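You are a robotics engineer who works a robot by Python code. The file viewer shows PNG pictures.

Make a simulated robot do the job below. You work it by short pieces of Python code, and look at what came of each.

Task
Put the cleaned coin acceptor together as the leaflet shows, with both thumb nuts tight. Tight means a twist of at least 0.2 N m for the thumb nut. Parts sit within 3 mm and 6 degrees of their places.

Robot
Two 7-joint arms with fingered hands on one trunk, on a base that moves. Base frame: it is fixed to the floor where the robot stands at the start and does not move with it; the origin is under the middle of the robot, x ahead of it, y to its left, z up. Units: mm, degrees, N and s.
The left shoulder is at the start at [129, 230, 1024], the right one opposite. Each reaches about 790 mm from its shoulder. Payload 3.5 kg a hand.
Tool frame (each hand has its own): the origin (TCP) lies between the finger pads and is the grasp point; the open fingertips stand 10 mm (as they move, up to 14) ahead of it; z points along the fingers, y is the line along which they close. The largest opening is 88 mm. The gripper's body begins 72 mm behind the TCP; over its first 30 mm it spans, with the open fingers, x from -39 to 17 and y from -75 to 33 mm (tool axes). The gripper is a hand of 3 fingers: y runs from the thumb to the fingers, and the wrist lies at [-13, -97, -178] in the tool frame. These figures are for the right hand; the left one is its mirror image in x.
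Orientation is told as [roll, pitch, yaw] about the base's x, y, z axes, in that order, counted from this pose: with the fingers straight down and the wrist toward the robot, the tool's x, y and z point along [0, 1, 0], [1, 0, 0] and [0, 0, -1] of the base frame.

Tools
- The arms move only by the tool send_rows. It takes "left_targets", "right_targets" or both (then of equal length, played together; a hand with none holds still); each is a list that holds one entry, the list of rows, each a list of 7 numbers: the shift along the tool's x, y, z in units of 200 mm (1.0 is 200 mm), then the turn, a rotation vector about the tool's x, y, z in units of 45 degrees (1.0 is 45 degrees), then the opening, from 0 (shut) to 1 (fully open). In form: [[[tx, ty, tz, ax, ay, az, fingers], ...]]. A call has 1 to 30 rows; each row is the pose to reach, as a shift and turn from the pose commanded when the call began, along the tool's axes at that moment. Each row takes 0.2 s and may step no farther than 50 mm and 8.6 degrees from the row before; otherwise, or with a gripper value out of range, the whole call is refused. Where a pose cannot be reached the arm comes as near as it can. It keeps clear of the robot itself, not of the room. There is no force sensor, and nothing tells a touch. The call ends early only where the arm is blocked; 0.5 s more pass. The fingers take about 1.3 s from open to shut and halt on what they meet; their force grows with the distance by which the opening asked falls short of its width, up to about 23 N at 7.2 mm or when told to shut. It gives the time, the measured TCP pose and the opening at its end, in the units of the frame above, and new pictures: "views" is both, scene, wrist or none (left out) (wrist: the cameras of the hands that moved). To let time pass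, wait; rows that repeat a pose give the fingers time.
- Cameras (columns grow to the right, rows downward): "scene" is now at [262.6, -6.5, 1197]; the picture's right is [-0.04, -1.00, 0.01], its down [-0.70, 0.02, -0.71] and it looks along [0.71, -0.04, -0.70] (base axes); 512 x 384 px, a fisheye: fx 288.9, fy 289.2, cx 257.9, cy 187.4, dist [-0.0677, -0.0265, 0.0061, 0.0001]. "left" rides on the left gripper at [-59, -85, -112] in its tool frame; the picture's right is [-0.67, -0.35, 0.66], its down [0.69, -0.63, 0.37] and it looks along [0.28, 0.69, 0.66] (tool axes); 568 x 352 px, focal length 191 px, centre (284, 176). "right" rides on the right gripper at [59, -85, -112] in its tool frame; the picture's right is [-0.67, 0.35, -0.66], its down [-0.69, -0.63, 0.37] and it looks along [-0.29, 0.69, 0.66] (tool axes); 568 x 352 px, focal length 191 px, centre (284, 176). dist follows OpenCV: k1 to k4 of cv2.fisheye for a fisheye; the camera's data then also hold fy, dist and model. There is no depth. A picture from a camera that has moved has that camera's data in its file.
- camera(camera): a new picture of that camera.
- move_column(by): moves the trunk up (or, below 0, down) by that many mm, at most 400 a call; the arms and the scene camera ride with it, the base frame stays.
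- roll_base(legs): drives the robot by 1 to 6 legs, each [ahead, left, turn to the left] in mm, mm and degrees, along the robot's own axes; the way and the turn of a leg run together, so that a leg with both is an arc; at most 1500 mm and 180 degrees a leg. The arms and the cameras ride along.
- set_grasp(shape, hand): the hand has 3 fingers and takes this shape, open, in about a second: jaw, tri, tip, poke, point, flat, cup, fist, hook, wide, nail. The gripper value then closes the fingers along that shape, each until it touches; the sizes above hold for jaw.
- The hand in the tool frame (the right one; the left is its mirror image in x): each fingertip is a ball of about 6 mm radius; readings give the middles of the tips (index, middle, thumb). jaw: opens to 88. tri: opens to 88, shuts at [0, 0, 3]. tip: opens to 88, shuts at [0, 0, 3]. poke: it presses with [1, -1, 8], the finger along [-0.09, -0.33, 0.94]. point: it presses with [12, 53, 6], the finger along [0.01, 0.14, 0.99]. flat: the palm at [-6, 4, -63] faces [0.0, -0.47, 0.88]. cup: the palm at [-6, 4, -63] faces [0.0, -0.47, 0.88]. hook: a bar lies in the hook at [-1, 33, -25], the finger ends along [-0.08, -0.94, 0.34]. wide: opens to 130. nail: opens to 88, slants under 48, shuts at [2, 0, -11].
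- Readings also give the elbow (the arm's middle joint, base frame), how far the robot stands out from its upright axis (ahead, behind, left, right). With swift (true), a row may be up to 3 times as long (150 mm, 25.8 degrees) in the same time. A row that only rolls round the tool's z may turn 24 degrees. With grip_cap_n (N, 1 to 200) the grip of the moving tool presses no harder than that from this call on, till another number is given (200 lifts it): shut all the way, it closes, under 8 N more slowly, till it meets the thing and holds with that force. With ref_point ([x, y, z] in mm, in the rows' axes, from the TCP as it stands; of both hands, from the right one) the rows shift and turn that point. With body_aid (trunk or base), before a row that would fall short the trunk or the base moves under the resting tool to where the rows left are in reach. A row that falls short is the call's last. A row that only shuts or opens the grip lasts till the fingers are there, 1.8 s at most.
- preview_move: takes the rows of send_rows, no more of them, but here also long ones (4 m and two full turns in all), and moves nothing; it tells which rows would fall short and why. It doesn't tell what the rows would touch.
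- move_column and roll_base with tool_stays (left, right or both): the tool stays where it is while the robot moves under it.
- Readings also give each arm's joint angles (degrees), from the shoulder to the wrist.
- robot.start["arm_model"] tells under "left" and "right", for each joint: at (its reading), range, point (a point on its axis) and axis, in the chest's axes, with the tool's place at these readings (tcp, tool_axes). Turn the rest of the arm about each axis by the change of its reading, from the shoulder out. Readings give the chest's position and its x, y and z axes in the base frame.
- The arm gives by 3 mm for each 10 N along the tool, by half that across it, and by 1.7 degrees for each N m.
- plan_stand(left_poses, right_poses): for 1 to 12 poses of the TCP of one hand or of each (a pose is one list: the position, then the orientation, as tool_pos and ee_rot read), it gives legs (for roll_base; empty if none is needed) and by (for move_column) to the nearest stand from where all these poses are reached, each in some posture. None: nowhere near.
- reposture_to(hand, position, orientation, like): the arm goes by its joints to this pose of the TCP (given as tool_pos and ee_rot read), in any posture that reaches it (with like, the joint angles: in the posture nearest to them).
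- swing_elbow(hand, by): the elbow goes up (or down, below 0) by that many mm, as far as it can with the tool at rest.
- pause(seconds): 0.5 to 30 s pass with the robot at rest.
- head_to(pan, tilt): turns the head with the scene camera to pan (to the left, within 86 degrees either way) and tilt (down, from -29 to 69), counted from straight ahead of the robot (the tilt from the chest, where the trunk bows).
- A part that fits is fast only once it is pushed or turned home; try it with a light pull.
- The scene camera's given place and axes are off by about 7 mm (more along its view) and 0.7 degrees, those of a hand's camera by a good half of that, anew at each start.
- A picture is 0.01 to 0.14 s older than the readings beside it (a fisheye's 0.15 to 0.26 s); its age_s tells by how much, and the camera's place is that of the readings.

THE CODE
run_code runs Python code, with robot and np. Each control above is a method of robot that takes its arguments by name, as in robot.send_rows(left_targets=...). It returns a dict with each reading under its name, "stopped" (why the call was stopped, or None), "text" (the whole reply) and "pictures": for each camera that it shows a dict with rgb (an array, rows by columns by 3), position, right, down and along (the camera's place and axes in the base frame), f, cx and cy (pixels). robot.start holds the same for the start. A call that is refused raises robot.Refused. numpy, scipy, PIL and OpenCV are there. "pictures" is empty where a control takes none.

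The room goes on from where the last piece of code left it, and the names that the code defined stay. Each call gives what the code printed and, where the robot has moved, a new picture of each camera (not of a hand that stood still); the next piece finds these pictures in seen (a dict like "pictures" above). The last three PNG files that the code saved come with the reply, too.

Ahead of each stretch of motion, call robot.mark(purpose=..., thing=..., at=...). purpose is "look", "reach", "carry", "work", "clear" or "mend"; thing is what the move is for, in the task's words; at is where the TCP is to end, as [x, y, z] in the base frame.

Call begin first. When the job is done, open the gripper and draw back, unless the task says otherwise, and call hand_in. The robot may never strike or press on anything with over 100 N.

Request:
begin()

```text
The code runs in /workdir/runs/start0.
t: 0.0
left_tool_pos: [556.0, 14.6, 1138.1]
left_ee_rot: [0.1, 0.0, -0.1]
left_finger_gap: 87.6
left_shape: jaw
left_fingertips: [[-4.7, 48.7, 1.4], [9.6, 50.2, 3.1], [-0.7, -49.9, 0.7]]
left_joint angles: [135.3, 43.0, -60.7, 81.3, 129.0, -131.3, 114.0]
left_elbow: [384.9, 271.0, 1182.5]
right_tool_pos: [368.9, -414.6, 982.9]
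right_ee_rot: [0.0, 0.1, 0.1]
right_finger_gap: 87.5
right_shape: jaw
right_fingertips: [[5.0, 48.7, 2.2], [-9.4, 50.2, 2.9], [0.1, -50.6, 0.7]]
right_joint angles: [-37.0, 81.7, 89.0, 130.4, 128.1, -99.6, 58.8]
right_elbow: [34.9, -533.6, 1027.6]
trunk travel left (down, up): [-100.0, 355.0]
robot x, y, heading: [-0.9, -1.9, -0.2]
stands out: [619.0, 241.0, 340.0, 606.0]
chest position: [72.2, -1.6, 1007.9]
chest axes: [[0.945, 0.0005, -0.327], [0.0, 1.0, 0.0015], [0.327, -0.0014, 0.945]]
head pan, tilt: [-2.7, 25.6]
at 0 s; pictures: scene, right, left
```

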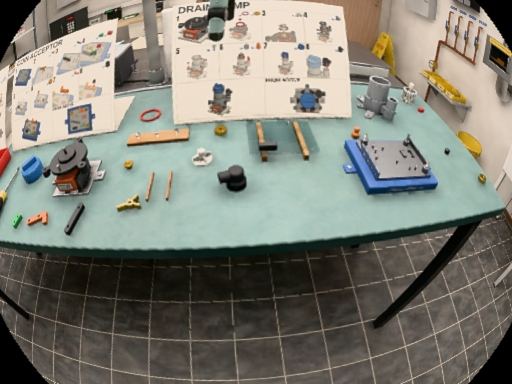

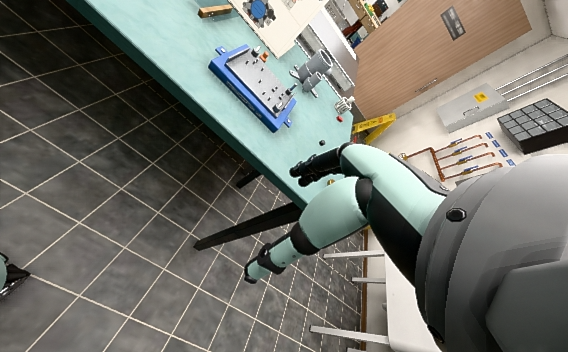

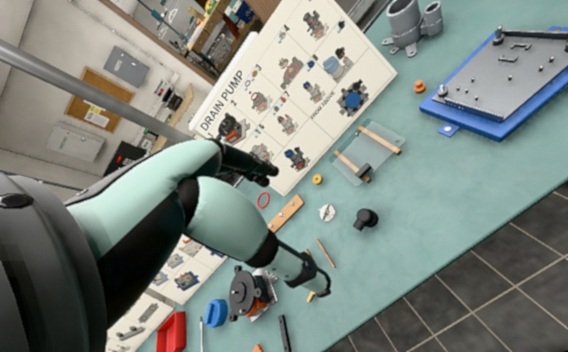

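```python
import numpy as np, cv2, os
from PIL import Image
print(robot.start.keys())
for k,v in robot.start['pictures'].items():
    print(k, {a:(b if a!='rgb' else b.shape) for a,b in v.items()})
print(robot.start['arm_model'])
def save(name, rgb, box=None, s=3):
    im=Image.fromarray(np.asarray(rgb).astype(np.uint8))
    if box: im=im.crop(box)
    im=im.resize((int(im.width*s),int(im.height*s)),Image.LANCZOS)
    im.save(name)
P=robot.start['pictures']
save('a.png',P['scene']['rgb'],(0,0,256,256),5)
save('b.png',P['scene']['rgb'],(256,0,512,256),5)
save('c.png',P['left']['rgb'],None,2.5)
print(os.getcwd())
```

```text
dict_keys(['stopped', 'text', 't', 'left_tool_pos', 'left_ee_rot', 'left_finger_gap', 'left_shape', 'left_fingertips', 'left_joint angles', 'left_elbow', 'right_tool_pos', 'right_ee_rot', 'right_finger_gap', 'right_shape', 'right_fingertips', 'right_joint angles', 'right_elbow', 'trunk travel left (down, up)', 'robot x, y, heading', 'stands out', 'chest position', 'chest axes', 'head pan, tilt', 'pictures', 'arm_model'])
scene {'position': array([ 262.6,   -6.5, 1197. ]), 'right': array([-0.0449, -0.9989,  0.0141]), 'down': array([-0.7031,  0.0216, -0.7107]), 'along': array([ 0.7096, -0.0418, -0.7033]), 'f': 288.9, 'cx': 257.9, 'cy': 187.4, 'fy': 289.2, 'dist': array([-0.0677, -0.0265,  0.0061,  0.0001]), 'model': 'fisheye', 'age_s': 0.198, 'rgb': (384, 512, 3)}
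right {'position': array([ 284.9, -357.1, 1094.4]), 'right': array([ 0.3492, -0.6691,  0.656 ]), 'down': array([-0.6295, -0.6861, -0.3648]), 'along': array([ 0.6941, -0.2855, -0.6608]), 'f': 190.9, 'cx': 284.0, 'cy': 176.0, 'age_s': 0.02, 'rgb': (352, 568, 3)}
left {'position': array([ 472.1,  -45.4, 1250.3]), 'right': array([-0.3495, -0.6691, -0.6558]), 'down': array([-0.631 ,  0.6855, -0.3631]), 'along': array([ 0.6925,  0.2869, -0.6618]), 'f': 190.9, 'cx': 284.0, 'cy': 176.0, 'age_s': 0.025, 'rgb': (352, 568, 3)}
{'left': {'at': [135.32, 43.04, -60.74, 81.34, 129.0, -131.29, 114.0], 'range': [[-66.0, 170.0], [-23.0, 147.0], [-147.0, 147.0], [2.0, 144.0], [-164.0, 164.0], [-164.0, 164.0], [-172.0, 172.0]], 'point': [[36.2, 174.5, 0.1], [50.1, 231.8, 32.6], [107.0, 252.5, 99.6], [237.5, 273.7, 266.3], [257.1, 203.2, 328.4], [259.8, 30.9, 418.4], [305.6, 30.8, 387.9]], 'axis': [[0.0006, -0.9558, -0.2942], [-0.7136, -0.2065, 0.6694], [-0.6302, -0.2282, -0.7421], [0.7721, -0.2848, -0.5681], [-0.014, 0.8861, -0.4633], [-0.8553, 0.3523, -0.3799], [-0.8311, 0.0015, 0.5561]], 'slides': [False, False, False, False, False, False, False], 'tcp': [409.8, 17.9, 282.4], 'tool_axes': [[0.0008, 1.0, -0.0016], [0.9443, -0.0002, 0.3291], [0.3291, -0.0017, -0.9443]]}, 'right': {'at': [-37.0, 81.67, 88.96, 130.38, 128.09, -99.57, 58.84], 'range': [[-66.0, 170.0], [-23.0, 147.0], [-147.0, 147.0], [2.0, 144.0], [-164.0, 164.0], [-164.0, 164.0], [-172.0, 172.0]], 'point': [[36.0, -171.5, 0.5], [24.0, -237.7, 4.4], [0.5, -324.8, -1.1], [-38.2, -533.7, 9.2], [20.5, -515.6, 82.9], [135.3, -424.0, 210.2], [181.0, -424.1, 179.6]], 'axis': [[-0.0015, -0.9549, 0.2969], [-0.8006, 0.179, 0.5718], [-0.2595, -0.9638, -0.0616], [-0.7907, 0.1754, 0.5865], [0.5905, 0.4713, 0.6551], [0.8278, -0.447, 0.3389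], [0.831, -0.0017, -0.5562]], 'slides': [False, False, False, False, False, False, False], 'tcp': [285.3, -411.7, 74.1], 'tool_axes': [[0.0001, 1.0, -0.003], [0.9444, 0.0009, 0.3289], [0.3289, -0.0029, -0.9444]]}}
/workdir/runs/start0
at 0 s; pictures: a.png, b.png, c.png
```

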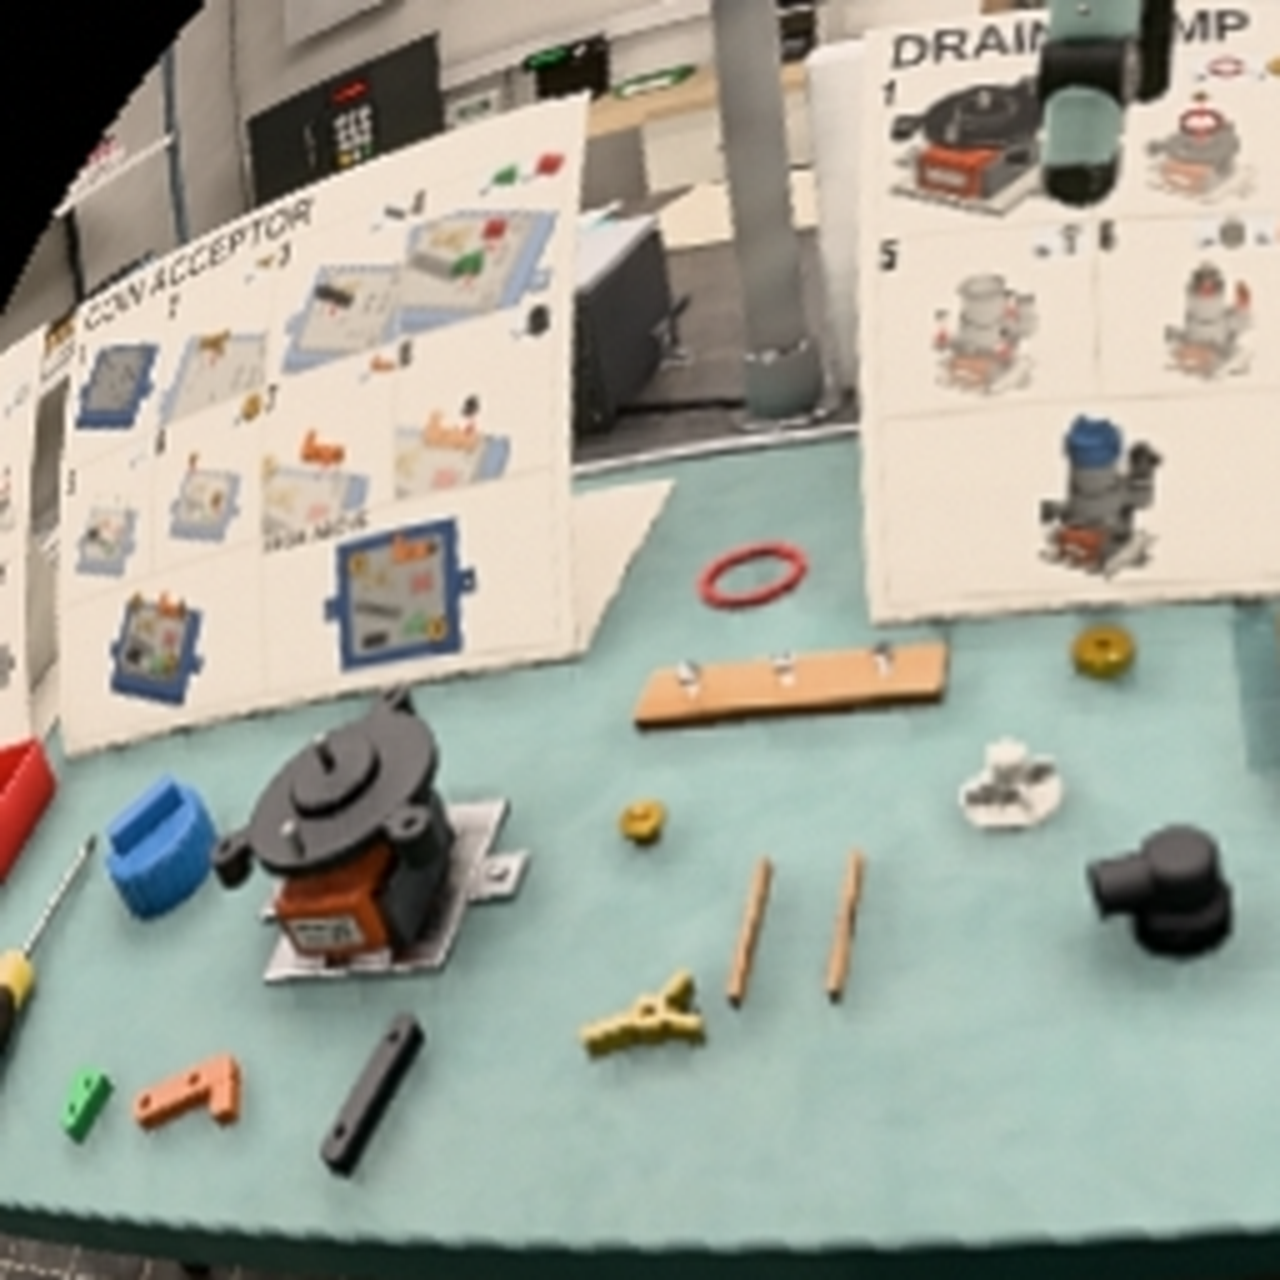

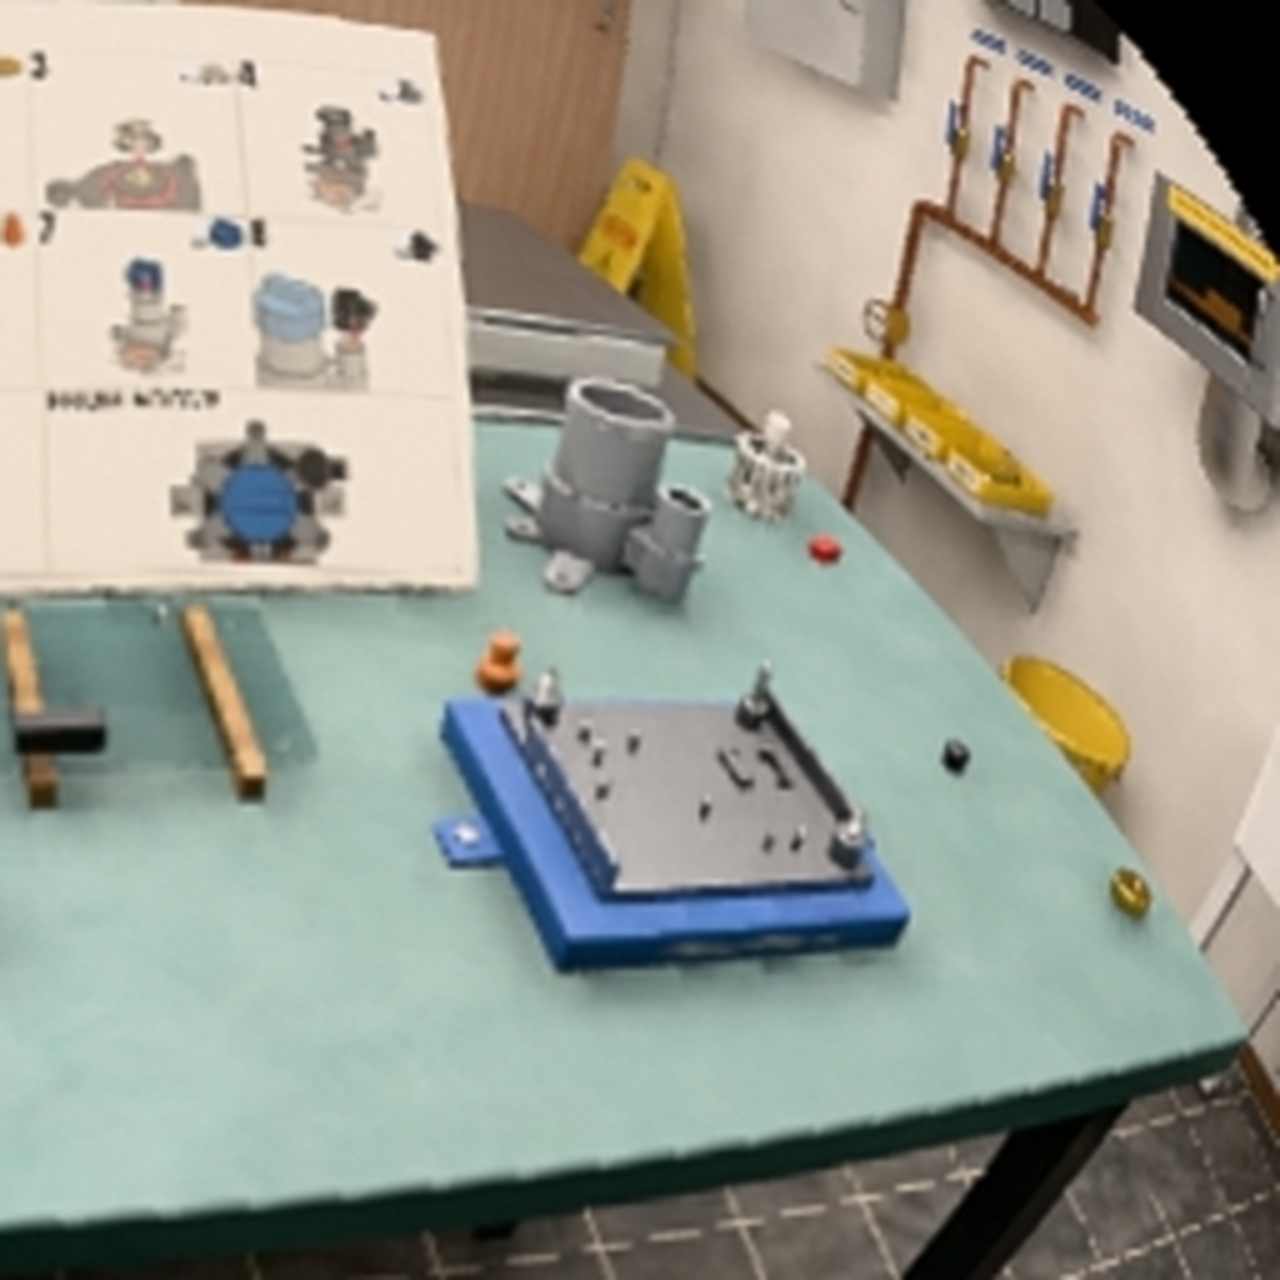

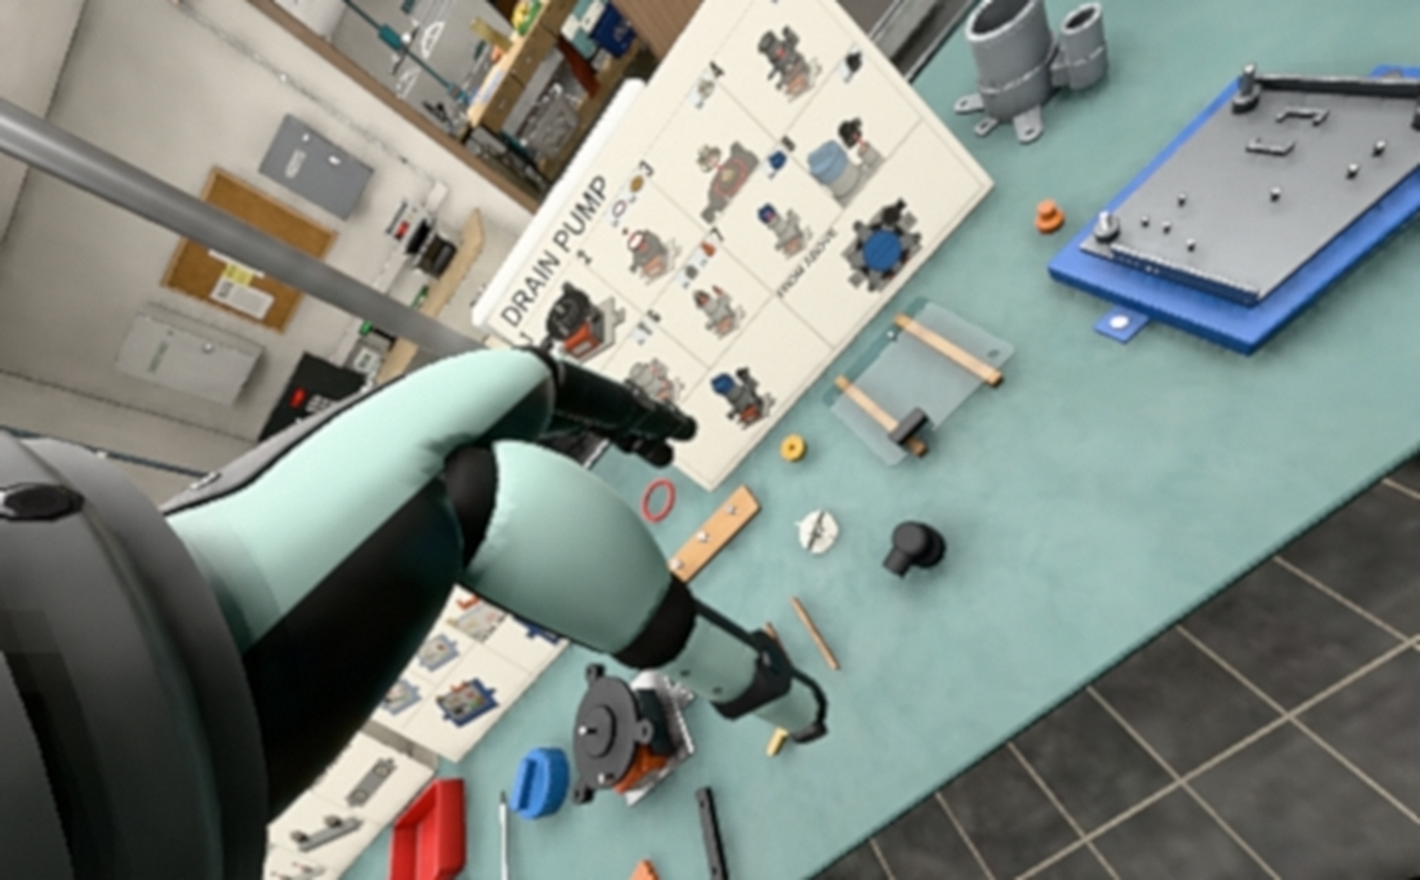

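```python
from scipy.spatial.transform import Rotation as Rot
from scipy.optimize import least_squares
def camR(c): return np.array([c['right'],c['down'],c['along']]).T
def ray(c,u,v):
    if c.get('model')=='fisheye':
        K=np.array([[c['f'],0,c['cx']],[0,c['fy'],c['cy']],[0,0,1.]])
        x=(u-c['cx'])/c['f']; y=(v-c['cy'])/c['fy']; rd=np.hypot(x,y); k=c['dist']
        th=rd
        for i in range(30):
            f=th*(1+k[0]*th**2+k[1]*th**4+k[2]*th**6+k[3]*th**8)-rd
            df=1+3*k[0]*th**2+5*k[1]*th**4+7*k[2]*th**6+9*k[3]*th**8
            th-=f/df
        s=np.sin(th)/rd if rd>1e-9 else 1
        d=np.array([x*s,y*s,np.cos(th)])
    else:
        d=np.array([(u-c['cx'])/c['f'],(v-c['cy'])/c['f'],1.])
    d=camR(c)@d
    return d/np.linalg.norm(d)
def proj(c,P):
    P=np.atleast_2d(np.asarray(P,float))
    q=(P-c['position'])@camR(c)
    if c.get('model')=='fisheye':
        r=np.hypot(q[:,0],q[:,1]); th=np.arctan2(r,q[:,2]); k=c['dist']
        td=th*(1+k[0]*th**2+k[1]*th**4+k[2]*th**6+k[3]*th**8)
        s=td/np.maximum(r,1e-9)
        return np.c_[c['cx']+c['f']*q[:,0]*s, c['cy']+c['fy']*q[:,1]*s]
    return np.c_[c['cx']+c['f']*q[:,0]/q[:,2], c['cy']+c['f']*q[:,1]/q[:,2]]
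def onz(c,u,v,z):
    d=ray(c,u,v); t=(z-c['position'][2])/d[2]; return c['position']+t*d
def tri(obs):
    A=np.zeros((3,3)); b=np.zeros(3)
    for c,u,v in obs:
        d=ray(c,u,v); M=np.eye(3)-np.outer(d,d); A+=M; b+=M@c['position']
    p=np.linalg.solve(A,b)
    return p,[np.round(proj(c,p)[0]-[u,v],1) for c,u,v in obs]
np.set_printoptions(precision=1,suppress=True)
S0,L0,R0=P['scene'],P['left'],P['right']
print('ring',tri([(S0,752/5,575/5),(L0,659/2.5,500/2.5)]))
print('washer',tri([(S0,1103/5,650/5),(L0,793/2.5,447/2.5)]))
print('tab screw',tri([(S0,256+465/5,833/5),(L0,1120/2.5,322/2.5)]))
print('stick end',tri([(S0,835/5,997/5),(L0,836/2.5,667/2.5)]))
print('stick end',tri([(S0,857/5,852/5),(L0,795/2.5,599/2.5)]))
print('blue corner',tri([(S0,256+560/5,968/5),(L0,1250/2.5,352/2.5)]))
save('a.png',R0['rgb'],(150,0,400,200),6)
```

```text
ring (array([879.1, 233.1, 851.8]), [array([0.1, 0.1]), array([-0.1,  0.1])])
washer (array([788.1,  46.1, 853.7]), [array([-0.1, -0. ]), array([ 0.1, -0. ])])
tab screw (array([ 665.9, -207.3,  848.9]), [array([-0.1,  0. ]), array([ 0.1, -0.1])])
stick end (array([592.6, 129.9, 845.6]), [array([0., 0.]), array([-0.,  0.])])
stick end (array([657.2, 130.3, 854.4]), [array([0.6, 0.2]), array([-0.5,  0.2])])
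blue corner (array([ 598.2, -227.9,  842.3]), [array([-0.2,  0. ]), array([ 0.3, -0.2])])
at 0 s; pictures: a.png
```

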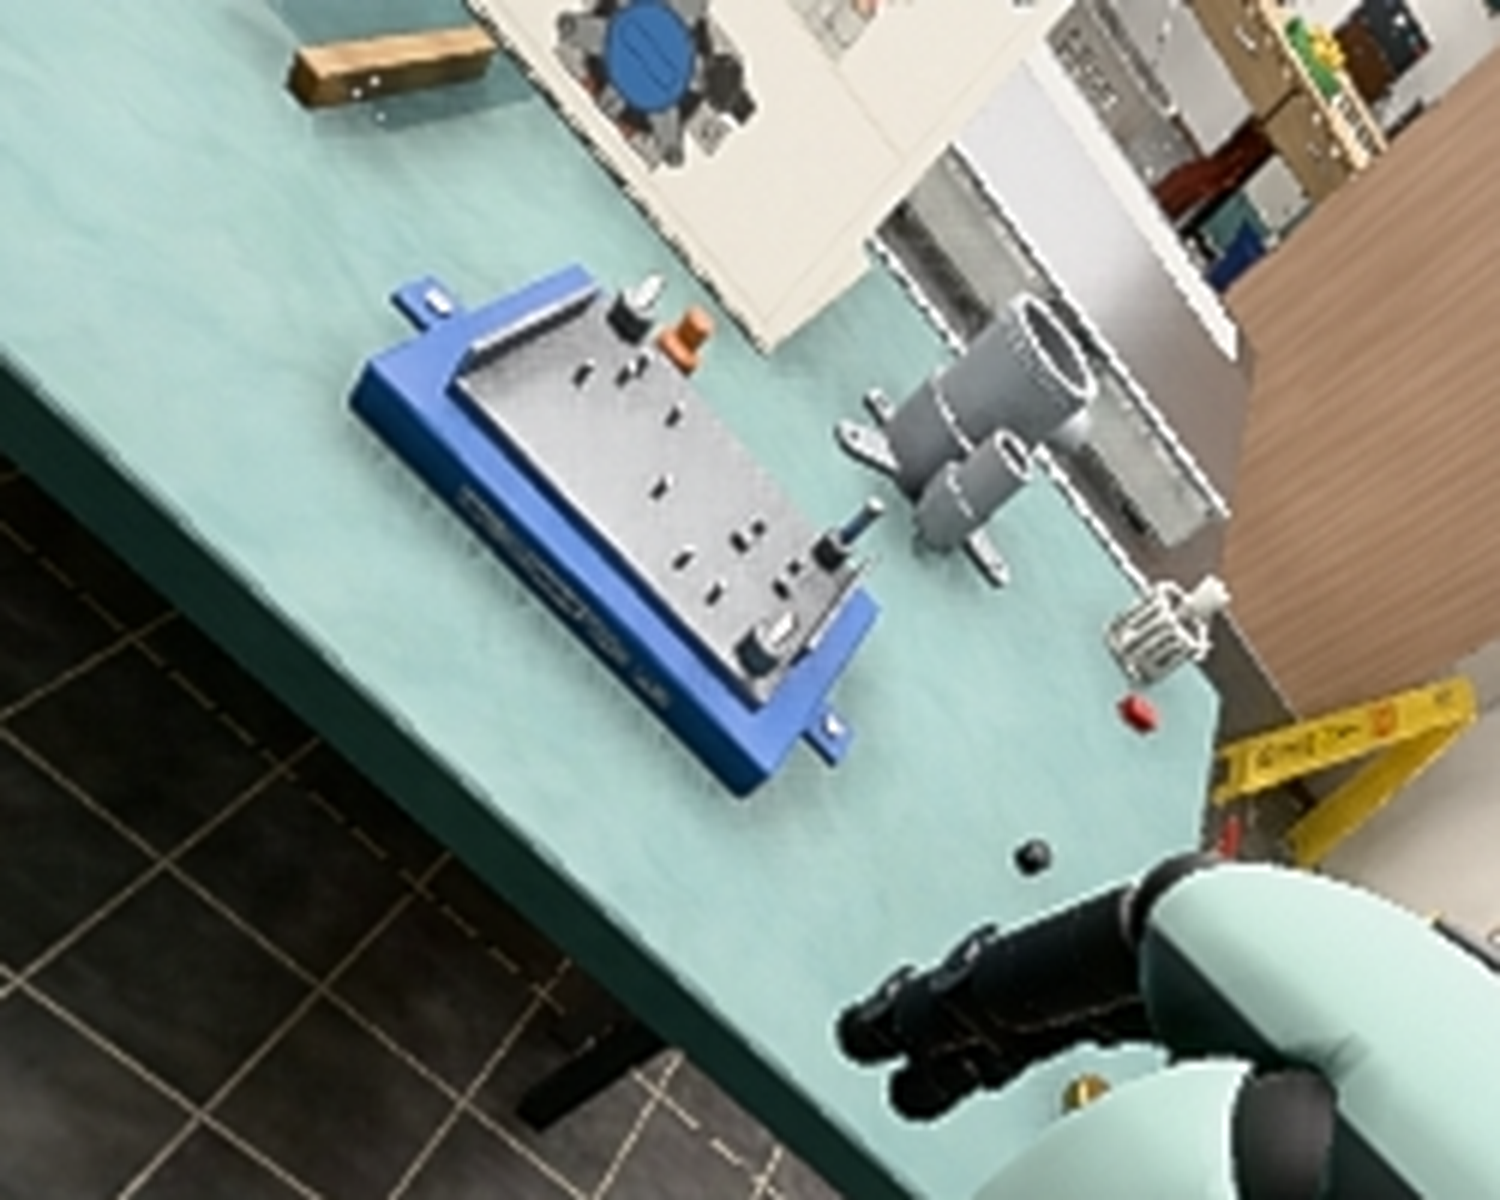

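```python
for n,(u,v) in dict(green=(88,1103),lever=(190,1092),rail=(372,1092),cradle=(645,1020),nut1=(642,820),leafL=(70,758),leafR=(585,655),edgeL=(10,1205),edgeM=(900,1243)).items():
    print(n,onz(S0,u/5,v/5,848))
for n,(u,v) in dict(red=(825,548),black=(956,755),nut2=(1131,890),corner=(1245,1040),coverh=(60,730),cov1=(318,752),cov2=(258,603)).items():
    print(n,onz(S0,256+u/5,v/5,848))
robot.mark(purpose="look",thing="leaflet of the coin acceptor",at=[556,14.6,1138])
r=robot.head_to(pan=42,tilt=10)
print(r['text'])
S1=r['pictures']['scene']
save('a.png',S1['rgb'],None,3)
```

```text
green [529.  495.7 848. ]
lever [539.6 420.5 848. ]
rail [544.5 312.2 848. ]
cradle [580.5 200.  848. ]
nut1 [690.7 234.4 848. ]
leafL [799.5 738.9 848. ]
leafR [823.1 311.9 848. ]
edgeL [468.1 530.2 848. ]
edgeM [490.9  92.7 848. ]
red [ 946.4 -556.1  848. ]
black [ 733.6 -524.1  848. ]
nut2 [ 631.2 -602.   848. ]
corner [ 524.3 -630.7  848. ]
coverh [733.4 -53.1 848. ]
cov1 [ 718. -158.  848.]
cov2 [ 834.3 -154.3  848. ]
t: 1.5
left_tool_pos: [555.9, 14.3, 1138.1]
left_ee_rot: [0.1, 0.0, -0.1]
left_finger_gap: 87.6
left_shape: jaw
left_fingertips: [[-4.7, 48.7, 1.4], [9.6, 50.2, 3.1], [-0.7, -49.9, 0.7]]
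left_joint angles: [135.4, 43.0, -60.8, 81.2, 129.1, -131.3, 114.0]
left_elbow: [382.8, 272.3, 1182.1]
right_tool_pos: [369.1, -414.6, 983.0]
right_ee_rot: [0.1, 0.1, 0.1]
right_finger_gap: 87.5
right_shape: jaw
right_fingertips: [[5.0, 48.7, 2.2], [-9.4, 50.2, 2.9], [0.1, -50.6, 0.7]]
right_joint angles: [-37.0, 81.7, 88.9, 130.3, 128.2, -99.6, 58.8]
right_elbow: [38.9, -534.6, 1027.9]
trunk travel left (down, up): [-100.0, 355.0]
robot x, y, heading: [-0.9, -1.9, -0.2]
stands out: [619.0, 241.0, 340.0, 606.0]
chest position: [72.2, -1.6, 1007.9]
chest axes: [[0.945, 0.0005, -0.327], [0.0, 1.0, 0.0015], [0.327, -0.0014, 0.945]]
head pan, tilt: [41.9, 9.9]
at 2 s; pictures: scene, a.png
```

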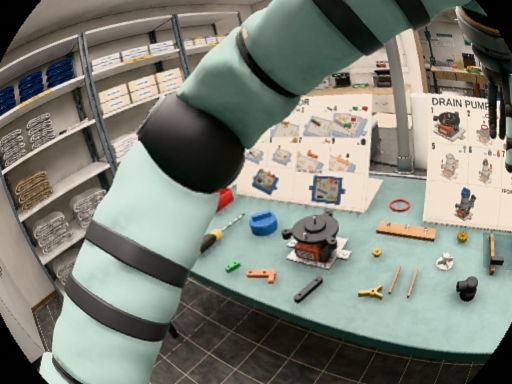

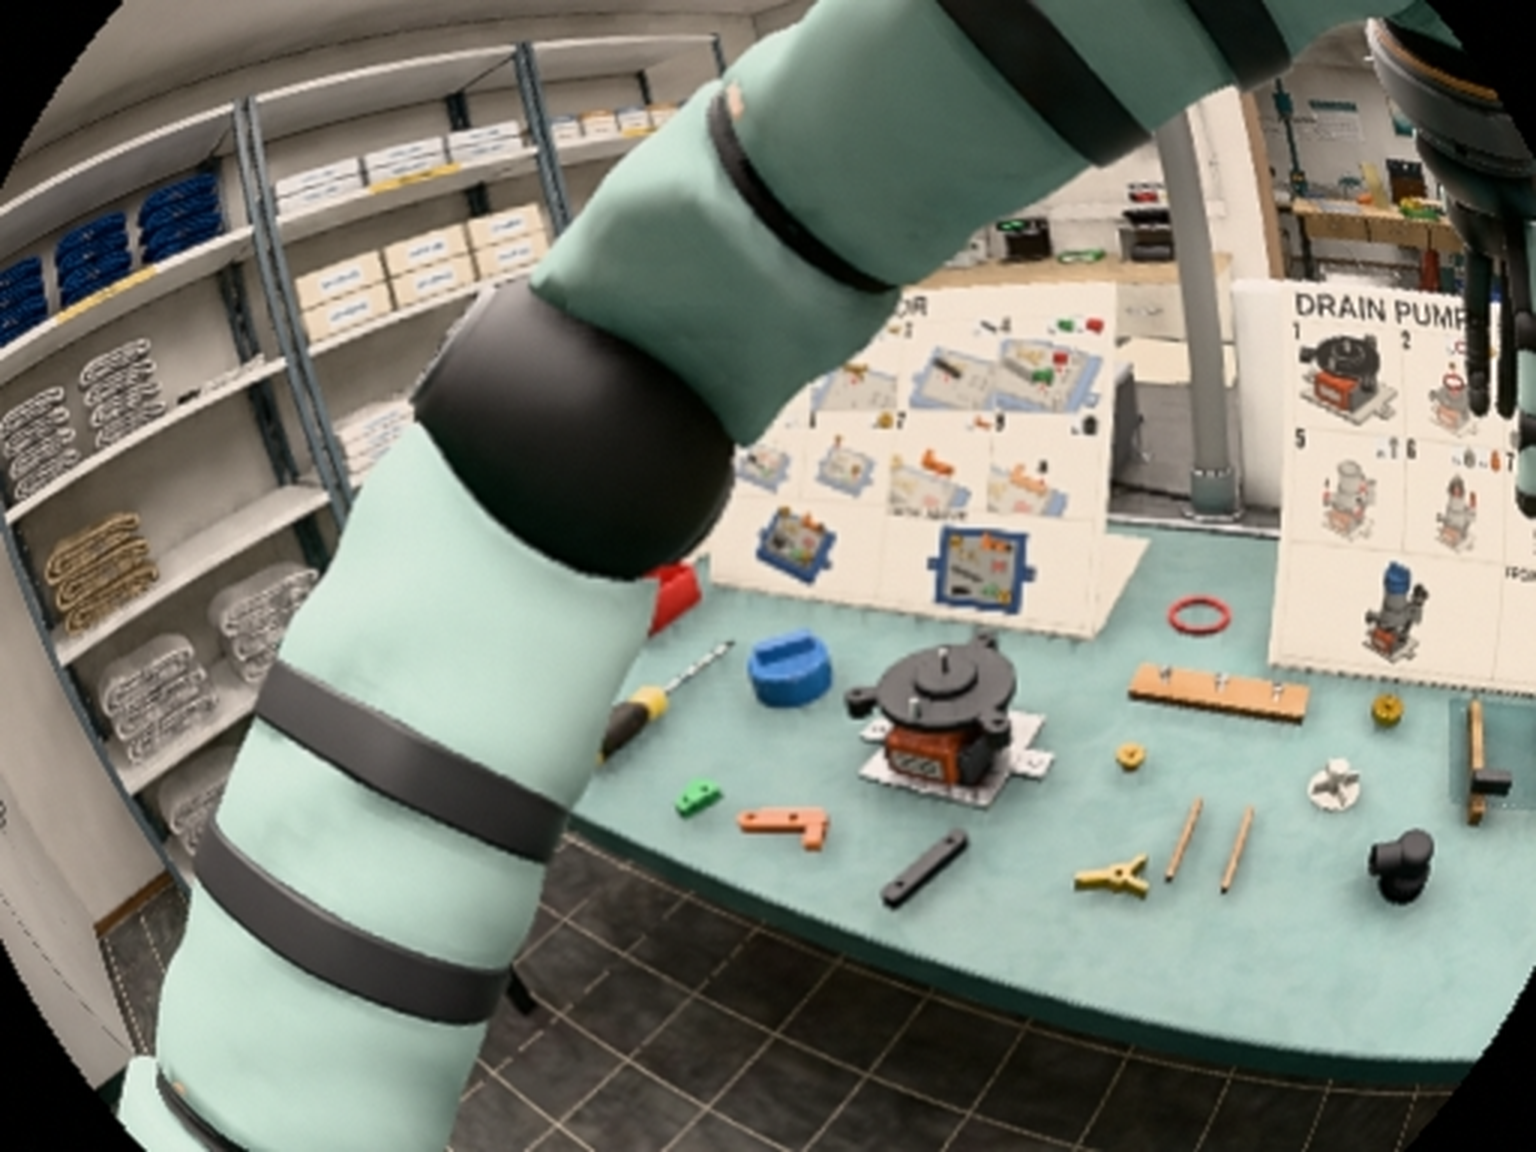

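```python
R00=np.array([[0,1,0],[1,0,0],[0,0,-1.]]).T
def Rof(e): return Rot.from_euler('xyz',e,degrees=True).as_matrix()@R00
def eof(R): return Rot.from_matrix(R@R00.T).as_euler('xyz',degrees=True)
last=r
print('base bit',onz(R0,30,275,0),onz(R0,30,275,150),onz(R0,30,275,300))
print('leg', onz(R0,195,247,0), onz(S0,376,326,0))
print('leaf top right',tri([(S0,588/5,95/5),(S1,1113/3,283/3)]))
for nm,lp,rp in [('red',None,[[946,-556,852,0,0,0]]),('far',None,[[1100,-300,852,0,0,0]]),('far2',None,[[1200,-300,852,0,0,0]]),
                 ('all left',[[580,200,850,0,0,0],[529,495,850,0,0,0],[720,-270,880,0,0,-30],[640,-380,880,0,0,-30]],None)]:
    kw={}
    if lp: kw['left_poses']=lp
    if rp: kw['right_poses']=rp
    try:
        q=robot.plan_stand(**kw); print(nm,q['text'])
    except Exception as e: print(nm,e)
```

```text
base bit [ 223.3 -199.     0. ] [ 231.7 -220.6  150. ] [ 240.2 -242.3  300. ]
leg [ 579.9 -584.2    0. ] [ 564.4 -571.8    0. ]
leaf top right (array([ 919.2,  297.8, 1120.6]), [array([-0. ,  0.1]), array([ 0. , -0.1])])
red legs: [[300.0, -225.0, 0.0]]
by: 0.0
far legs: [[375.0, -150.0, 0.0], [0.0, 0.0, 30.0]]
by: 100.0
far2 legs: [[375.0, -225.0, 0.0], [0.0, 0.0, 60.0]]
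by: 100.0
all left legs: [[150.0, -150.0, 0.0]]
by: 0.0
at 2 s; pictures: scene
```

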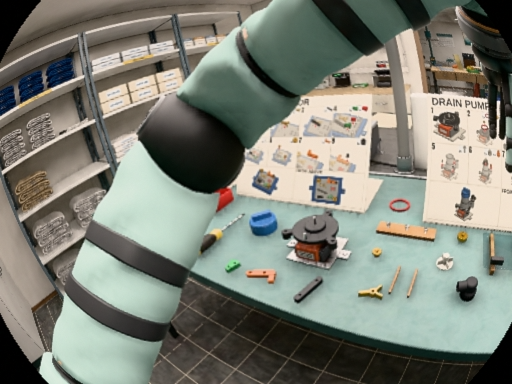

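```python
AM=robot.start['arm_model']
def rotm(a,deg):
    a=np.asarray(a,float); a=a/np.linalg.norm(a); t=np.radians(deg)
    K=np.array([[0,-a[2],a[1]],[a[2],0,-a[0]],[-a[1],a[0],0]])
    return np.eye(3)+np.sin(t)*K+(1-np.cos(t))*K@K
def fk(h,q,chest,full=False):
    m=AM[h]; R=np.eye(3); t=np.zeros(3); pts=[]
    for i in range(7):
        p=np.array(m['point'][i]); pts.append(R@p+t)
        Ri=rotm(m['axis'][i],q[i]-m['at'][i])
        t=R@(p-Ri@p)+t; R=R@Ri
    cp,cR=chest
    P_=cR@(R@np.array(m['tcp'])+t)+cp; RR=cR@R@np.array(m['tool_axes']).T
    if full: return P_,RR,[cR@p+cp for p in pts]
    return P_,RR
def chest_of(r): return np.array(r['chest position']),np.array(r['chest axes']).T
def ik(h,p,R,q0,chest):
    lo=np.array(AM[h]['range'])[:,0]+3; hi=np.array(AM[h]['range'])[:,1]-3
    q0=np.clip(q0,lo+.01,hi-.01)
    def f(q):
        a,b=fk(h,q,chest)
        return np.r_[a-p,Rot.from_matrix(b@R.T).as_rotvec()*200,(q-q0)*0.01]
    s=least_squares(f,q0,bounds=(lo,hi),max_nfev=60)
    return s.x,np.linalg.norm(f(s.x)[:6])
ch=chest_of(last)
for h in('left','right'):
    p,R=fk(h,last[h+'_joint angles'],ch); print(p,last[h+'_tool_pos'],eof(R))
def yawrange(h,p,chest,q0):
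    out=[]
    q,e=ik(h,np.array(p,float),Rof([0,0,0]),np.array(q0),chest)
    for sg in(-1,1):
        qq=q.copy(); y=0; best=None if e>1 else 0
        for y in range(10,200,10):
            qq,e2=ik(h,np.array(p,float),Rof([0,0,sg*y]),qq,chest)
            if e2>1 and best is not None: break
            if e2<=1: best=sg*y
        out.append(best)
    return out,q,e
qL=[60,40,-60,90,120,-90,90]
for st in [(200,-120,0),(250,-120,0),(250,-120,100)]:
    c=(ch[0]+np.array(st),ch[1])
    print(st)
    for h,p in [('left',(720,-260,895)),('left',(630,-380,895)),('left',(529,495,850)),('left',(580,200,850)),('right',(720,-260,895)),('right',(630,-380,895)),('right',(946,-556,850))]:
        print(' ',h,p,yawrange(h,p,c,last[h+'_joint angles']))
```

```text
[ 551.8   16.  1141.1] [555.9, 14.3, 1138.1] [-0.  -0.1  0. ]
[ 366.  -413.3  983.8] [369.1, -414.6, 983.0] [-0.   0.   0.1]
(200, -120, 0)
  left (720, -260, 895) ([-150, 60], array([ 118.9,   17.2,  -73.1,   87.1,  100.2, -115.3,  132.2]), np.float64(0.0016849887267301668))
  left (630, -380, 895) ([-140, 30], array([ 131.7,   -6. ,  -75.5,   67. ,  106.8, -114. ,  138. ]), np.float64(0.0018594581260826754))
  left (529, 495, 850) ([-60, 10], array([  89.3,  144. , -102.1,  104.1,  149.8,  -42.8,  -33.3]), np.float64(0.050916741826598465))
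  left (580, 200, 850) ([-110, None], array([ 30. , 144. , -29.5, 141. ,  99.3, -22.1,  56.3]), np.float64(40.676606880960286))
  right (720, -260, 895) ([None, 90], array([-58. , 144. ,  90. , 120.1,  94.5, -84. , 106.7]), np.float64(3.6681268949303742))
  right (630, -380, 895) ([0, 90], array([-58.3, 112.8,  88.5, 141. ,  95. , -79.6,  94.9]), np.float64(0.42278918903119567))
  right (946, -556, 850) ([None, None], array([-63. , 144. ,  61.6,  57.7, 127.5, -35.1,  14.7]), np.float64(42.8884656636027))
(250, -120, 0)
  left (720, -260, 895) ([-160, 50], array([ 122.3,   17.4,  -75. ,   96.1,  106.3, -118.9,  143.8]), np.float64(0.0019780940060398007))
  left (630, -380, 895) ([-160, 30], array([ 135.9,   -6.6,  -76.3,   73.9,  112.9, -116.5,  147.7]), np.float64(0.0018305835131175322))
  left (529, 495, 850) ([-190, 160], array([  81.7,  144. , -102.1,  100.9,  161. ,  -47.2,  -42.2]), np.float64(26.813227352260913))
  left (580, 200, 850) ([-120, None], array([ 43.5, 144. , -45.1, 141. , 127.6, -26.7,  24. ]), np.float64(71.58017226501806))
  right (720, -260, 895) ([0, 100], array([-49.9, 141.9,  84.3, 130.4,  96.9, -85.9, 115.9]), np.float64(0.004323508161820524))
  right (630, -380, 895) ([None, 90], array([-55.6, 109.9,  89.8, 141. , 108.1, -83.3,  89.8]), np.float64(33.775440874413775))
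  right (946, -556, 850) ([None, None], array([-63. , 144. ,  61.9,  56.5, 133.2, -43.3,  13.2]), np.float64(3.4143602267384936))
(250, -120, 100)
  left (720, -260, 895) ([-190, 60], array([ 110.2,   13.2,  -80.7,   96.3,   91.5, -115.3,  145.3]), np.float64(0.0025853998198892268))
  left (630, -380, 895) ([-160, 20], array([ 123.5,  -12.1,  -83.2,   73.9,   99.7, -112. ,  150.1]), np.float64(0.0022507931859631638))
  left (529, 495, 850) ([-190, 170], array([  62.1,  134.5, -110.4,  105.6,   21. ,   28.5,   59.6]), np.float64(0.01185256703909866))
  left (580, 200, 850) ([None, None], array([-12.3, 144. , -22. , 141. , -22. , -26. , 169. ]), np.float64(58.637143407690985))
  right (720, -260, 895) ([None, 90], array([-63. , 144. ,  76.8, 132.7,  72.2, -76.6, 122.7]), np.float64(12.773527444848325))
  right (630, -380, 895) ([None, 120], array([-63. , 116.5,  69.4, 141. ,  75. , -64.5,  96.4]), np.float64(40.70689597198471))
  right (946, -556, 850) ([None, None], array([-63. , 144. ,  45.8,  69. , 124.6, -17.5,  16. ]), np.float64(34.33578714948436))
at 2 s; pictures: none, as the robot has not moved
```

```python
import time
_A={h:(np.array(AM[h]['point']),np.array(AM[h]['axis'])/np.linalg.norm(AM[h]['axis'],axis=1)[:,None],np.array(AM[h]['at']),np.array(AM[h]['range']),np.array(AM[h]['tcp']),np.array(AM[h]['tool_axes']).T) for h in AM}
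def skew(a): return np.array([[0,-a[2],a[1]],[a[2],0,-a[0]],[-a[1],a[0],0]])
_K={h:np.array([skew(a) for a in _A[h][1]]) for h in AM}
def fkb(h,Q):
    pt,ax,at,rg,tcp,TA=_A[h]; N=len(Q)
    R=np.tile(np.eye(3),(N,1,1)); t=np.zeros((N,3)); PP=[];AA=[]
    for i in range(7):
        PP.append(R@pt[i]+t); AA.append(R@ax[i])
        th=np.radians(Q[:,i]-at[i])[:,None,None]; K=_K[h][i]
        Ri=np.eye(3)+np.sin(th)*K+(1-np.cos(th))*(K@K)
        t=np.einsum('nij,nj->ni',R,pt[i]-Ri@pt[i])+t; R=R@Ri
    return R@tcp+t,R@TA,np.stack(PP,1),np.stack(AA,1)
def ikb(h,p,R,Q,chest,it=60,marg=4,center=0.0):
    cp,cR=chest; rg=_A[h][3]
    p=(np.asarray(p,float)-cp)@cR; R=cR.T@R
    Q=Q.copy(); lo=rg[:,0]+marg; hi=rg[:,1]-marg; mid=rg.mean(1); half=(rg[:,1]-rg[:,0])/2
    for k in range(it):
        a,b,PP,AA=fkb(h,Q)
        e=np.concatenate([p-a,200*Rot.from_matrix(R@b.transpose(0,2,1)).as_rotvec()],1)
        J=np.concatenate([np.cross(AA,a[:,None]-PP),200*AA],2).transpose(0,2,1)
        W=np.ones_like(Q)
        for rep in range(2):
            Jw=J*W[:,None,:]
            Ji=Jw.transpose(0,2,1)@np.linalg.inv(Jw@Jw.transpose(0,2,1)+100*np.eye(6))
            g=-center*((Q-mid)/half)**5*W*(k<it-8)
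            dq=np.degrees((Ji@(e-(Jw@g[...,None])[...,0])[...,None])[...,0]+g)
            W=W*~(((Q<=lo+1e-6)&(dq<0))|((Q>=hi-1e-6)&(dq>0)))
        m=np.abs(dq).max(1,keepdims=True); dq*=np.minimum(1,15/np.maximum(m,1e-9))
        Q=np.clip(Q+dq,lo,hi)
    a,b,PP,AA=fkb(h,Q)
    e=np.concatenate([p-a,200*Rot.from_matrix(R@b.transpose(0,2,1)).as_rotvec()],1)
    return Q,np.linalg.norm(e,axis=1),PP@cR.T+cp
rng=np.random.default_rng(0)
def sols(h,p,e,chest,N=40):
    rg=_A[h][3]; Q=rng.uniform(rg[:,0],rg[:,1],(N,7))
    sg=np.sign(AM[h]['at'][5]); Q[:,5]=sg*np.abs(Q[:,5]); Q[:,4]=np.abs(Q[:,4])
    Q,er,PP=ikb(h,p,Rof(e),Q,chest,center=0.1)
    ok=(er<1)&(Q[:,5]*sg>0)&(PP[:,3,2]>930)
    return Q[ok],PP[ok]
def margin(h,Q):
    rg=_A[h][3]; return np.minimum(Q-rg[:,0],rg[:,1]-Q).min(1)
t0=time.time()
for h in ('left','right'):
  sg=1 if h=='left' else -1
  print(h)
  for dx in (400,500,600):
    for dy in (-500,-350,-200,0,200,350):
        p=np.array([129+dx,sg*(230+dy),870]); row=[]
        for yaw in (-120,-90,-60,-30,0,30,60,90):
            Q,PP=sols(h,p,[0,0,sg*yaw],ch,24)
            row.append('%3d'%margin(h,Q).max() if len(Q) else '  -')
        print(dx,dy,' '.join(row))
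print(time.time()-t0)
```

```text
left
400 -500   -  18  25  19   9   -   -   -
400 -350  34  45  50  47  42  18   8   4
400 -200  21  42  33  26  27  20  10   5
400 0  16  22  32  21  15  16   4  19
400 200  15  20  28  31  35  31  29  10
400 350   -   -  23  39  56  44  50  36
500 -500   -   -   -   -   -   -   -   -
500 -350   -  36  48  46  35  27   -   -
500 -200  27  42  60  51  50  35  15  11
500 0  14  27  46  45  39  41  18   7
500 200   -  15  39  45  55  49  44  21
500 350   -   -   -  24  55  66  64  48
600 -500   -   -   -   -   -   -   -   -
600 -350   -   -   -   -   -   -   -   -
600 -200   -   -  37  56  55  45   -   -
600 0   -   -  40  60  69  64  39   -
600 200   -   -   -  29  54  60  50   -
600 350   -   -   -   -   -   -   -   -
right
400 -500   -  20  26  22   9   -   -   -
400 -350  35  45  51  47  41  19   8   -
400 -200  22  42  33  26  27  18  10   5
400 0  13  22  32  21  15  16   4  19
400 200  15  20  25  31  36  27  28  11
400 350   -   -  24  42  59  52  49  35
500 -500   -   -   -   -   -   -   -   -
500 -350   -  35  46  47  39  26   -   -
500 -200  28  40  60  50  50  32  12  11
500 0  14  26  31  45  39  41  19   7
500 200   -  14  31  54  54  49  46  22
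500 350   -   -   -  24  55  67  59  46
600 -500   -   -   -   -   -   -   -   -
600 -350   -   -   -   -   -   -   -   -
600 -200   -   -  37  56  51  45   -   -
600 0   -   -  40  63  68  64  39   -
600 200   -   -   -  29  55  60  50   -
600 350   -   -   -   -   -   -   -   -
33.2424521446228
at 2 s; pictures: none, as the robot has not moved
```

```python
def handeye(c,r,h):
    R=Rof(r[h+'_ee_rot']); p=np.array(r[h+'_tool_pos'])
    return R.T@(c['position']-p), R.T@camR(c)
HE={h:handeye(P[h],robot.start,h) for h in('left','right')}
print(HE)
def camat(h,p,R):
    t,C=HE[h]; M=R@C
    return dict(position=np.asarray(p)+R@t,right=M[:,0],down=M[:,1],along=M[:,2],f=190.9,cx=284.,cy=176.)
# leaflet plane
BR=onz(S0,585/5,655/5,846); BL=onz(S0,70/5,758/5,846)
ex=(BR-BL); Wl=np.linalg.norm(ex); ex/=Wl
back=np.cross([0,0,1],ex)
d=ray(S0,588/5,95/5); n_=np.cross(ex,[0,0,1])
t=((BR-S0['position'])@ex)/(d@ex); TR=S0['position']+t*d
print(BL,BR,TR,Wl,back)
for lean in (15,20,25):
    up=np.cos(np.radians(lean))*np.array([0,0,1])+np.sin(np.radians(lean))*back
    n=np.cross(ex,up)
    for uv in [(588,95),(75,305)]:
        d=ray(S0,uv[0]/5,uv[1]/5); t=((BR-S0['position'])@n)/(d@n); q=S0['position']+t*d-BL
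        print(lean,q@ex,q@up)
```

```text
{'left': (array([ -60. ,  -83.8, -112.3]), array([[-0.7,  0.7,  0.3],
       [-0.3, -0.6,  0.7],
       [ 0.7,  0.4,  0.7]])), 'right': (array([  57.6,  -84.1, -111.4]), array([[-0.7, -0.7, -0.3],
       [ 0.3, -0.6,  0.7],
       [-0.7,  0.4,  0.7]]))}
[802.6 743.2 846. ] [826.3 313.7 846. ] [ 970.8  321.7 1114.9] 430.11511929381857 [ 1.   0.1 -0. ]
15 458.20708650086556 286.6256807102555
15 68.33028666572255 291.20994833566726
20 448.0434694888485 291.55014597845394
20 42.53892627589632 296.39806571862465
25 437.4424179658086 298.961836661411
25 15.603197212104847 304.1310016413262
at 2 s; pictures: none, as the robot has not moved
```

```python
lean=28
up=np.cos(np.radians(lean))*np.array([0,0,1])+np.sin(np.radians(lean))*back; nL=np.cross(ex,up)
poly=np.array([(0,430),(160,500),(400,370),(530,335),(620,370),(710,415),(700,590),(840,690),(830,750),(720,720),(460,600),(270,830),(270,880),(0,880)])/2.5
mask=np.zeros((352,568),np.uint8); cv2.fillPoly(mask,[poly.astype(np.int32)],1)
free=np.pad(1-mask,1); dist=cv2.distanceTransform(free.astype(np.uint8),cv2.DIST_L2,5)[1:-1,1:-1]
G=np.array([BL+ex*a+up*b for a in np.linspace(25,415,6) for b in np.linspace(15,270,4)])
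hp=np.array([[0,55,5],[0,-55,5],[-59,-85,-112],[0,0,-80],[0,60,-40]])
def score(x):
    R=Rof(x[3:]); c=camat('left',x[:3],R)
    uv=proj(c,G); z=(G-c['position'])@c['along']
    if z.min()<50: return -99
    du=proj(c,G+ex)-uv; dv=proj(c,G+up)-uv
    sv=np.linalg.svd(np.stack([du,dv],2),compute_uv=False)[:,1]
    pen=0
    for u,v in uv:
        o=max(0,-u,u-567,-v,v-351)
        pen+= o+4 if o>0 else max(0,4-dist[int(v),int(u)])*5
    H=x[:3]+hp@R.T
    pen+=np.maximum(0,50-(H-BL)@nL).sum()+np.maximum(0,1010-H[:,2]).sum()
    return 0.5*sv.mean()+0.5*sv.min()-0.01*pen-0.0015*np.degrees(Rot.from_euler('xyz',x[3:],degrees=True).magnitude())
from scipy.optimize import differential_evolution
s=differential_evolution(lambda x:-score(x),[(600,900),(300,750),(980,1250),(-70,70),(-70,40),(-70,70)],seed=1,maxiter=120,popsize=15,tol=1e-4)
print(s.x,s.fun); xl=s.x
c=camat('left',xl[:3],Rof(xl[3:])); print(c['position'],proj(c,[BL,BR,BR+304*up,BL+304*up]))
Q,PP=sols('left',xl[:3],xl[3:],ch); print(len(Q),Q[:3],PP[:3,3])
```

```text
[ 880.8  566.4 1166.3   28.5   -3.5  -35.1] -0.7468301353009179
[ 747.8  530.  1231.2] [[564.6 371.3]
 [579.2  -8.6]
 [308.6  -0. ]
 [296.  344. ]]
0 [] []
at 2 s; pictures: none, as the robot has not moved
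```

```python
G=np.array([BL+ex*a+up*b for a in np.linspace(110,410,5) for b in np.linspace(15,265,4)])
sh=np.array([129,230,1024.])
def score2(x):
    R=Rof(x[3:]); w=x[:3]+R@np.array([13,-97,-178.])
    return score(x)-0.02*max(0,np.linalg.norm(w-sh)-545)
for seed in (1,2):
    s=differential_evolution(lambda x:-score2(x),[(600,900),(200,750),(980,1250),(-70,70),(-70,40),(-70,70)],seed=seed,maxiter=120,popsize=15,tol=1e-4)
    print(s.x,s.fun); xl=s.x
    c=camat('left',xl[:3],Rof(xl[3:])); print(c['position'],proj(c,[BL,BR,BR+304*up,BL+304*up]))
    Q,PP=sols('left',xl[:3],xl[3:],ch); print(len(Q),Q[:3],PP[:3,3])
```

```text
[ 717.4  560.1 1034.5  -22.8  -21.6   30.1] -0.535150219411096
[ 615.5  487.5 1121.6] [[261.3 263.5]
 [598.  231.6]
 [509.2 -43.2]
 [217.3 117.8]]
26 [[-56.7 136.2  68.4  39.9 137.1 -38.6  22.1]
 [ 75.2  70.9  -2.5  55.7  76.9 -74.2  40.3]
 [ 75.2  69.1   0.9  55.7  74.7 -76.   39.7]] [[ 283.2  451.6 1108.4]
 [ 317.9  472.2  996.6]
 [ 322.4  468.4  992.1]]
[ 765.2  498.1 1127.    52.5  -19.6  -39.1] -0.5218854653854893
[ 619.3  454.9 1118.4] [[592.6 418.4]
 [579.5 -27.3]
 [290.5  80.2]
 [311.9 317.3]]
16 [[113.8  81.5 -73.4  56.6 100.5 -40.2 -33.4]
 [119.2  82.1 -83.4  56.7 104.5 -36.8 -34.6]
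 [118.1  82.  -81.3  56.7 103.6 -37.5 -34.3]] [[ 310.3  459.  1106.7]
 [ 306.5  457.2 1118. ]
 [ 307.2  457.7 1115.6]]
at 2 s; pictures: none, as the robot has not moved
```

```python
LOG=[]
def keep(r,tag=''):
    global last
    last=r
    for k,c in r['pictures'].items():
        c['name']=k; c['tag']=tag; c['r']={a:b for a,b in r.items() if a not in('pictures',)}
        c['id']=len(LOG); LOG.append(c)
    return r
def brief(r):
    print('t',r['t'],'stopped',r['stopped'],'base',r['robot x, y, heading'],'chest',r['chest position'])
    for h in('left','right'):
        print(' ',h,r[h+'_tool_pos'],r[h+'_ee_rot'],'gap',r[h+'_finger_gap'],'q',r[h+'_joint angles'],'elb',r[h+'_elbow'])
    print('  pics',{k:c.get('id') for k,c in r['pictures'].items()})
r1=last
keep(robot.start,'start'); keep(r1,'head left')
robot.mark(purpose="look",thing="leaflet of the coin acceptor",at=[666,174,1138])
r=keep(robot.roll_base(legs=[[110,160,0]]),'roll1'); brief(r)
S2=r['pictures']['scene']
save('a.png',S2['rgb'],None,3)
sh=np.array(r['chest position'])+np.array([57,231,16.]); ch=chest_of(r)
for seed in (1,2):
    s=differential_evolution(lambda x:-score2(x),[(600,900),(200,750),(980,1250),(-70,70),(-70,40),(-70,70)],seed=seed,maxiter=120,popsize=15,tol=1e-4)
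    print(s.x,s.fun); xl=s.x
    c=camat('left',xl[:3],Rof(xl[3:])); print(c['position'],proj(c,[BL,BR,BR+304*up,BL+304*up]))
    Q,PP=sols('left',xl[:3],xl[3:],ch); print(len(Q),Q[:3],PP[:3,3])
```

```text
t 3.5 stopped None base [113.5, 162.2, 0.4] chest [184.0, 161.2, 1008.7]
  left [666.3, 179.9, 1138.6] [-0.1, 0.2, 0.3] gap 87.6 q [135.4, 43.0, -60.8, 81.2, 129.1, -131.3, 114.0] elb [490.5, 436.0, 1184.8]
  right [483.0, -249.1, 981.8] [0.0, 0.1, 0.4] gap 87.6 q [-37.0, 81.8, 88.9, 130.3, 128.1, -99.6, 58.9] elb [150.8, -371.0, 1028.8]
  pics {'scene': 4}
[ 839.1  582.8 1118.2   27.9  -11.7  -31.2] -0.713115092896585
[ 701.9  542.4 1170.9] [[506.8 381.9]
 [583.5 -16.4]
 [294.1  -8.9]
 [248.1 306.3]]
24 [[ 113.9   74.1  -57.1   56.   106.   -78.    -7. ]
 [  99.8   49.1    9.2   55.1   67.4 -110.1   -8.8]
 [ 104.1   67.4  -31.3   55.5   93.8  -90.    -5.1]] [[ 445.9  598.4 1110.8]
 [ 511.   532.9 1042. ]
 [ 467.6  587.5 1079.1]]
[ 861.8  517.4 1118.2   32.4  -10.2  -36. ] -0.7539110836815017
[ 721.   482.7 1165.1] [[570.3 468.8]
 [585.8  11.5]
 [277.5  42. ]
 [259.4 380.5]]
16 [[105.6  59.9 -30.9  57.3  87.1 -90.2  -4.1]
 [110.9  65.  -46.8  57.6  95.  -82.3  -4.3]
 [102.   52.2 -13.   57.   76.6 -99.3  -5.6]] [[ 491.7  556.6 1075.1]
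 [ 477.7  567.9 1096.7]
 [ 508.8  534.4 1053.4]]
at 4 s; pictures: scene, right, left, a.png
```

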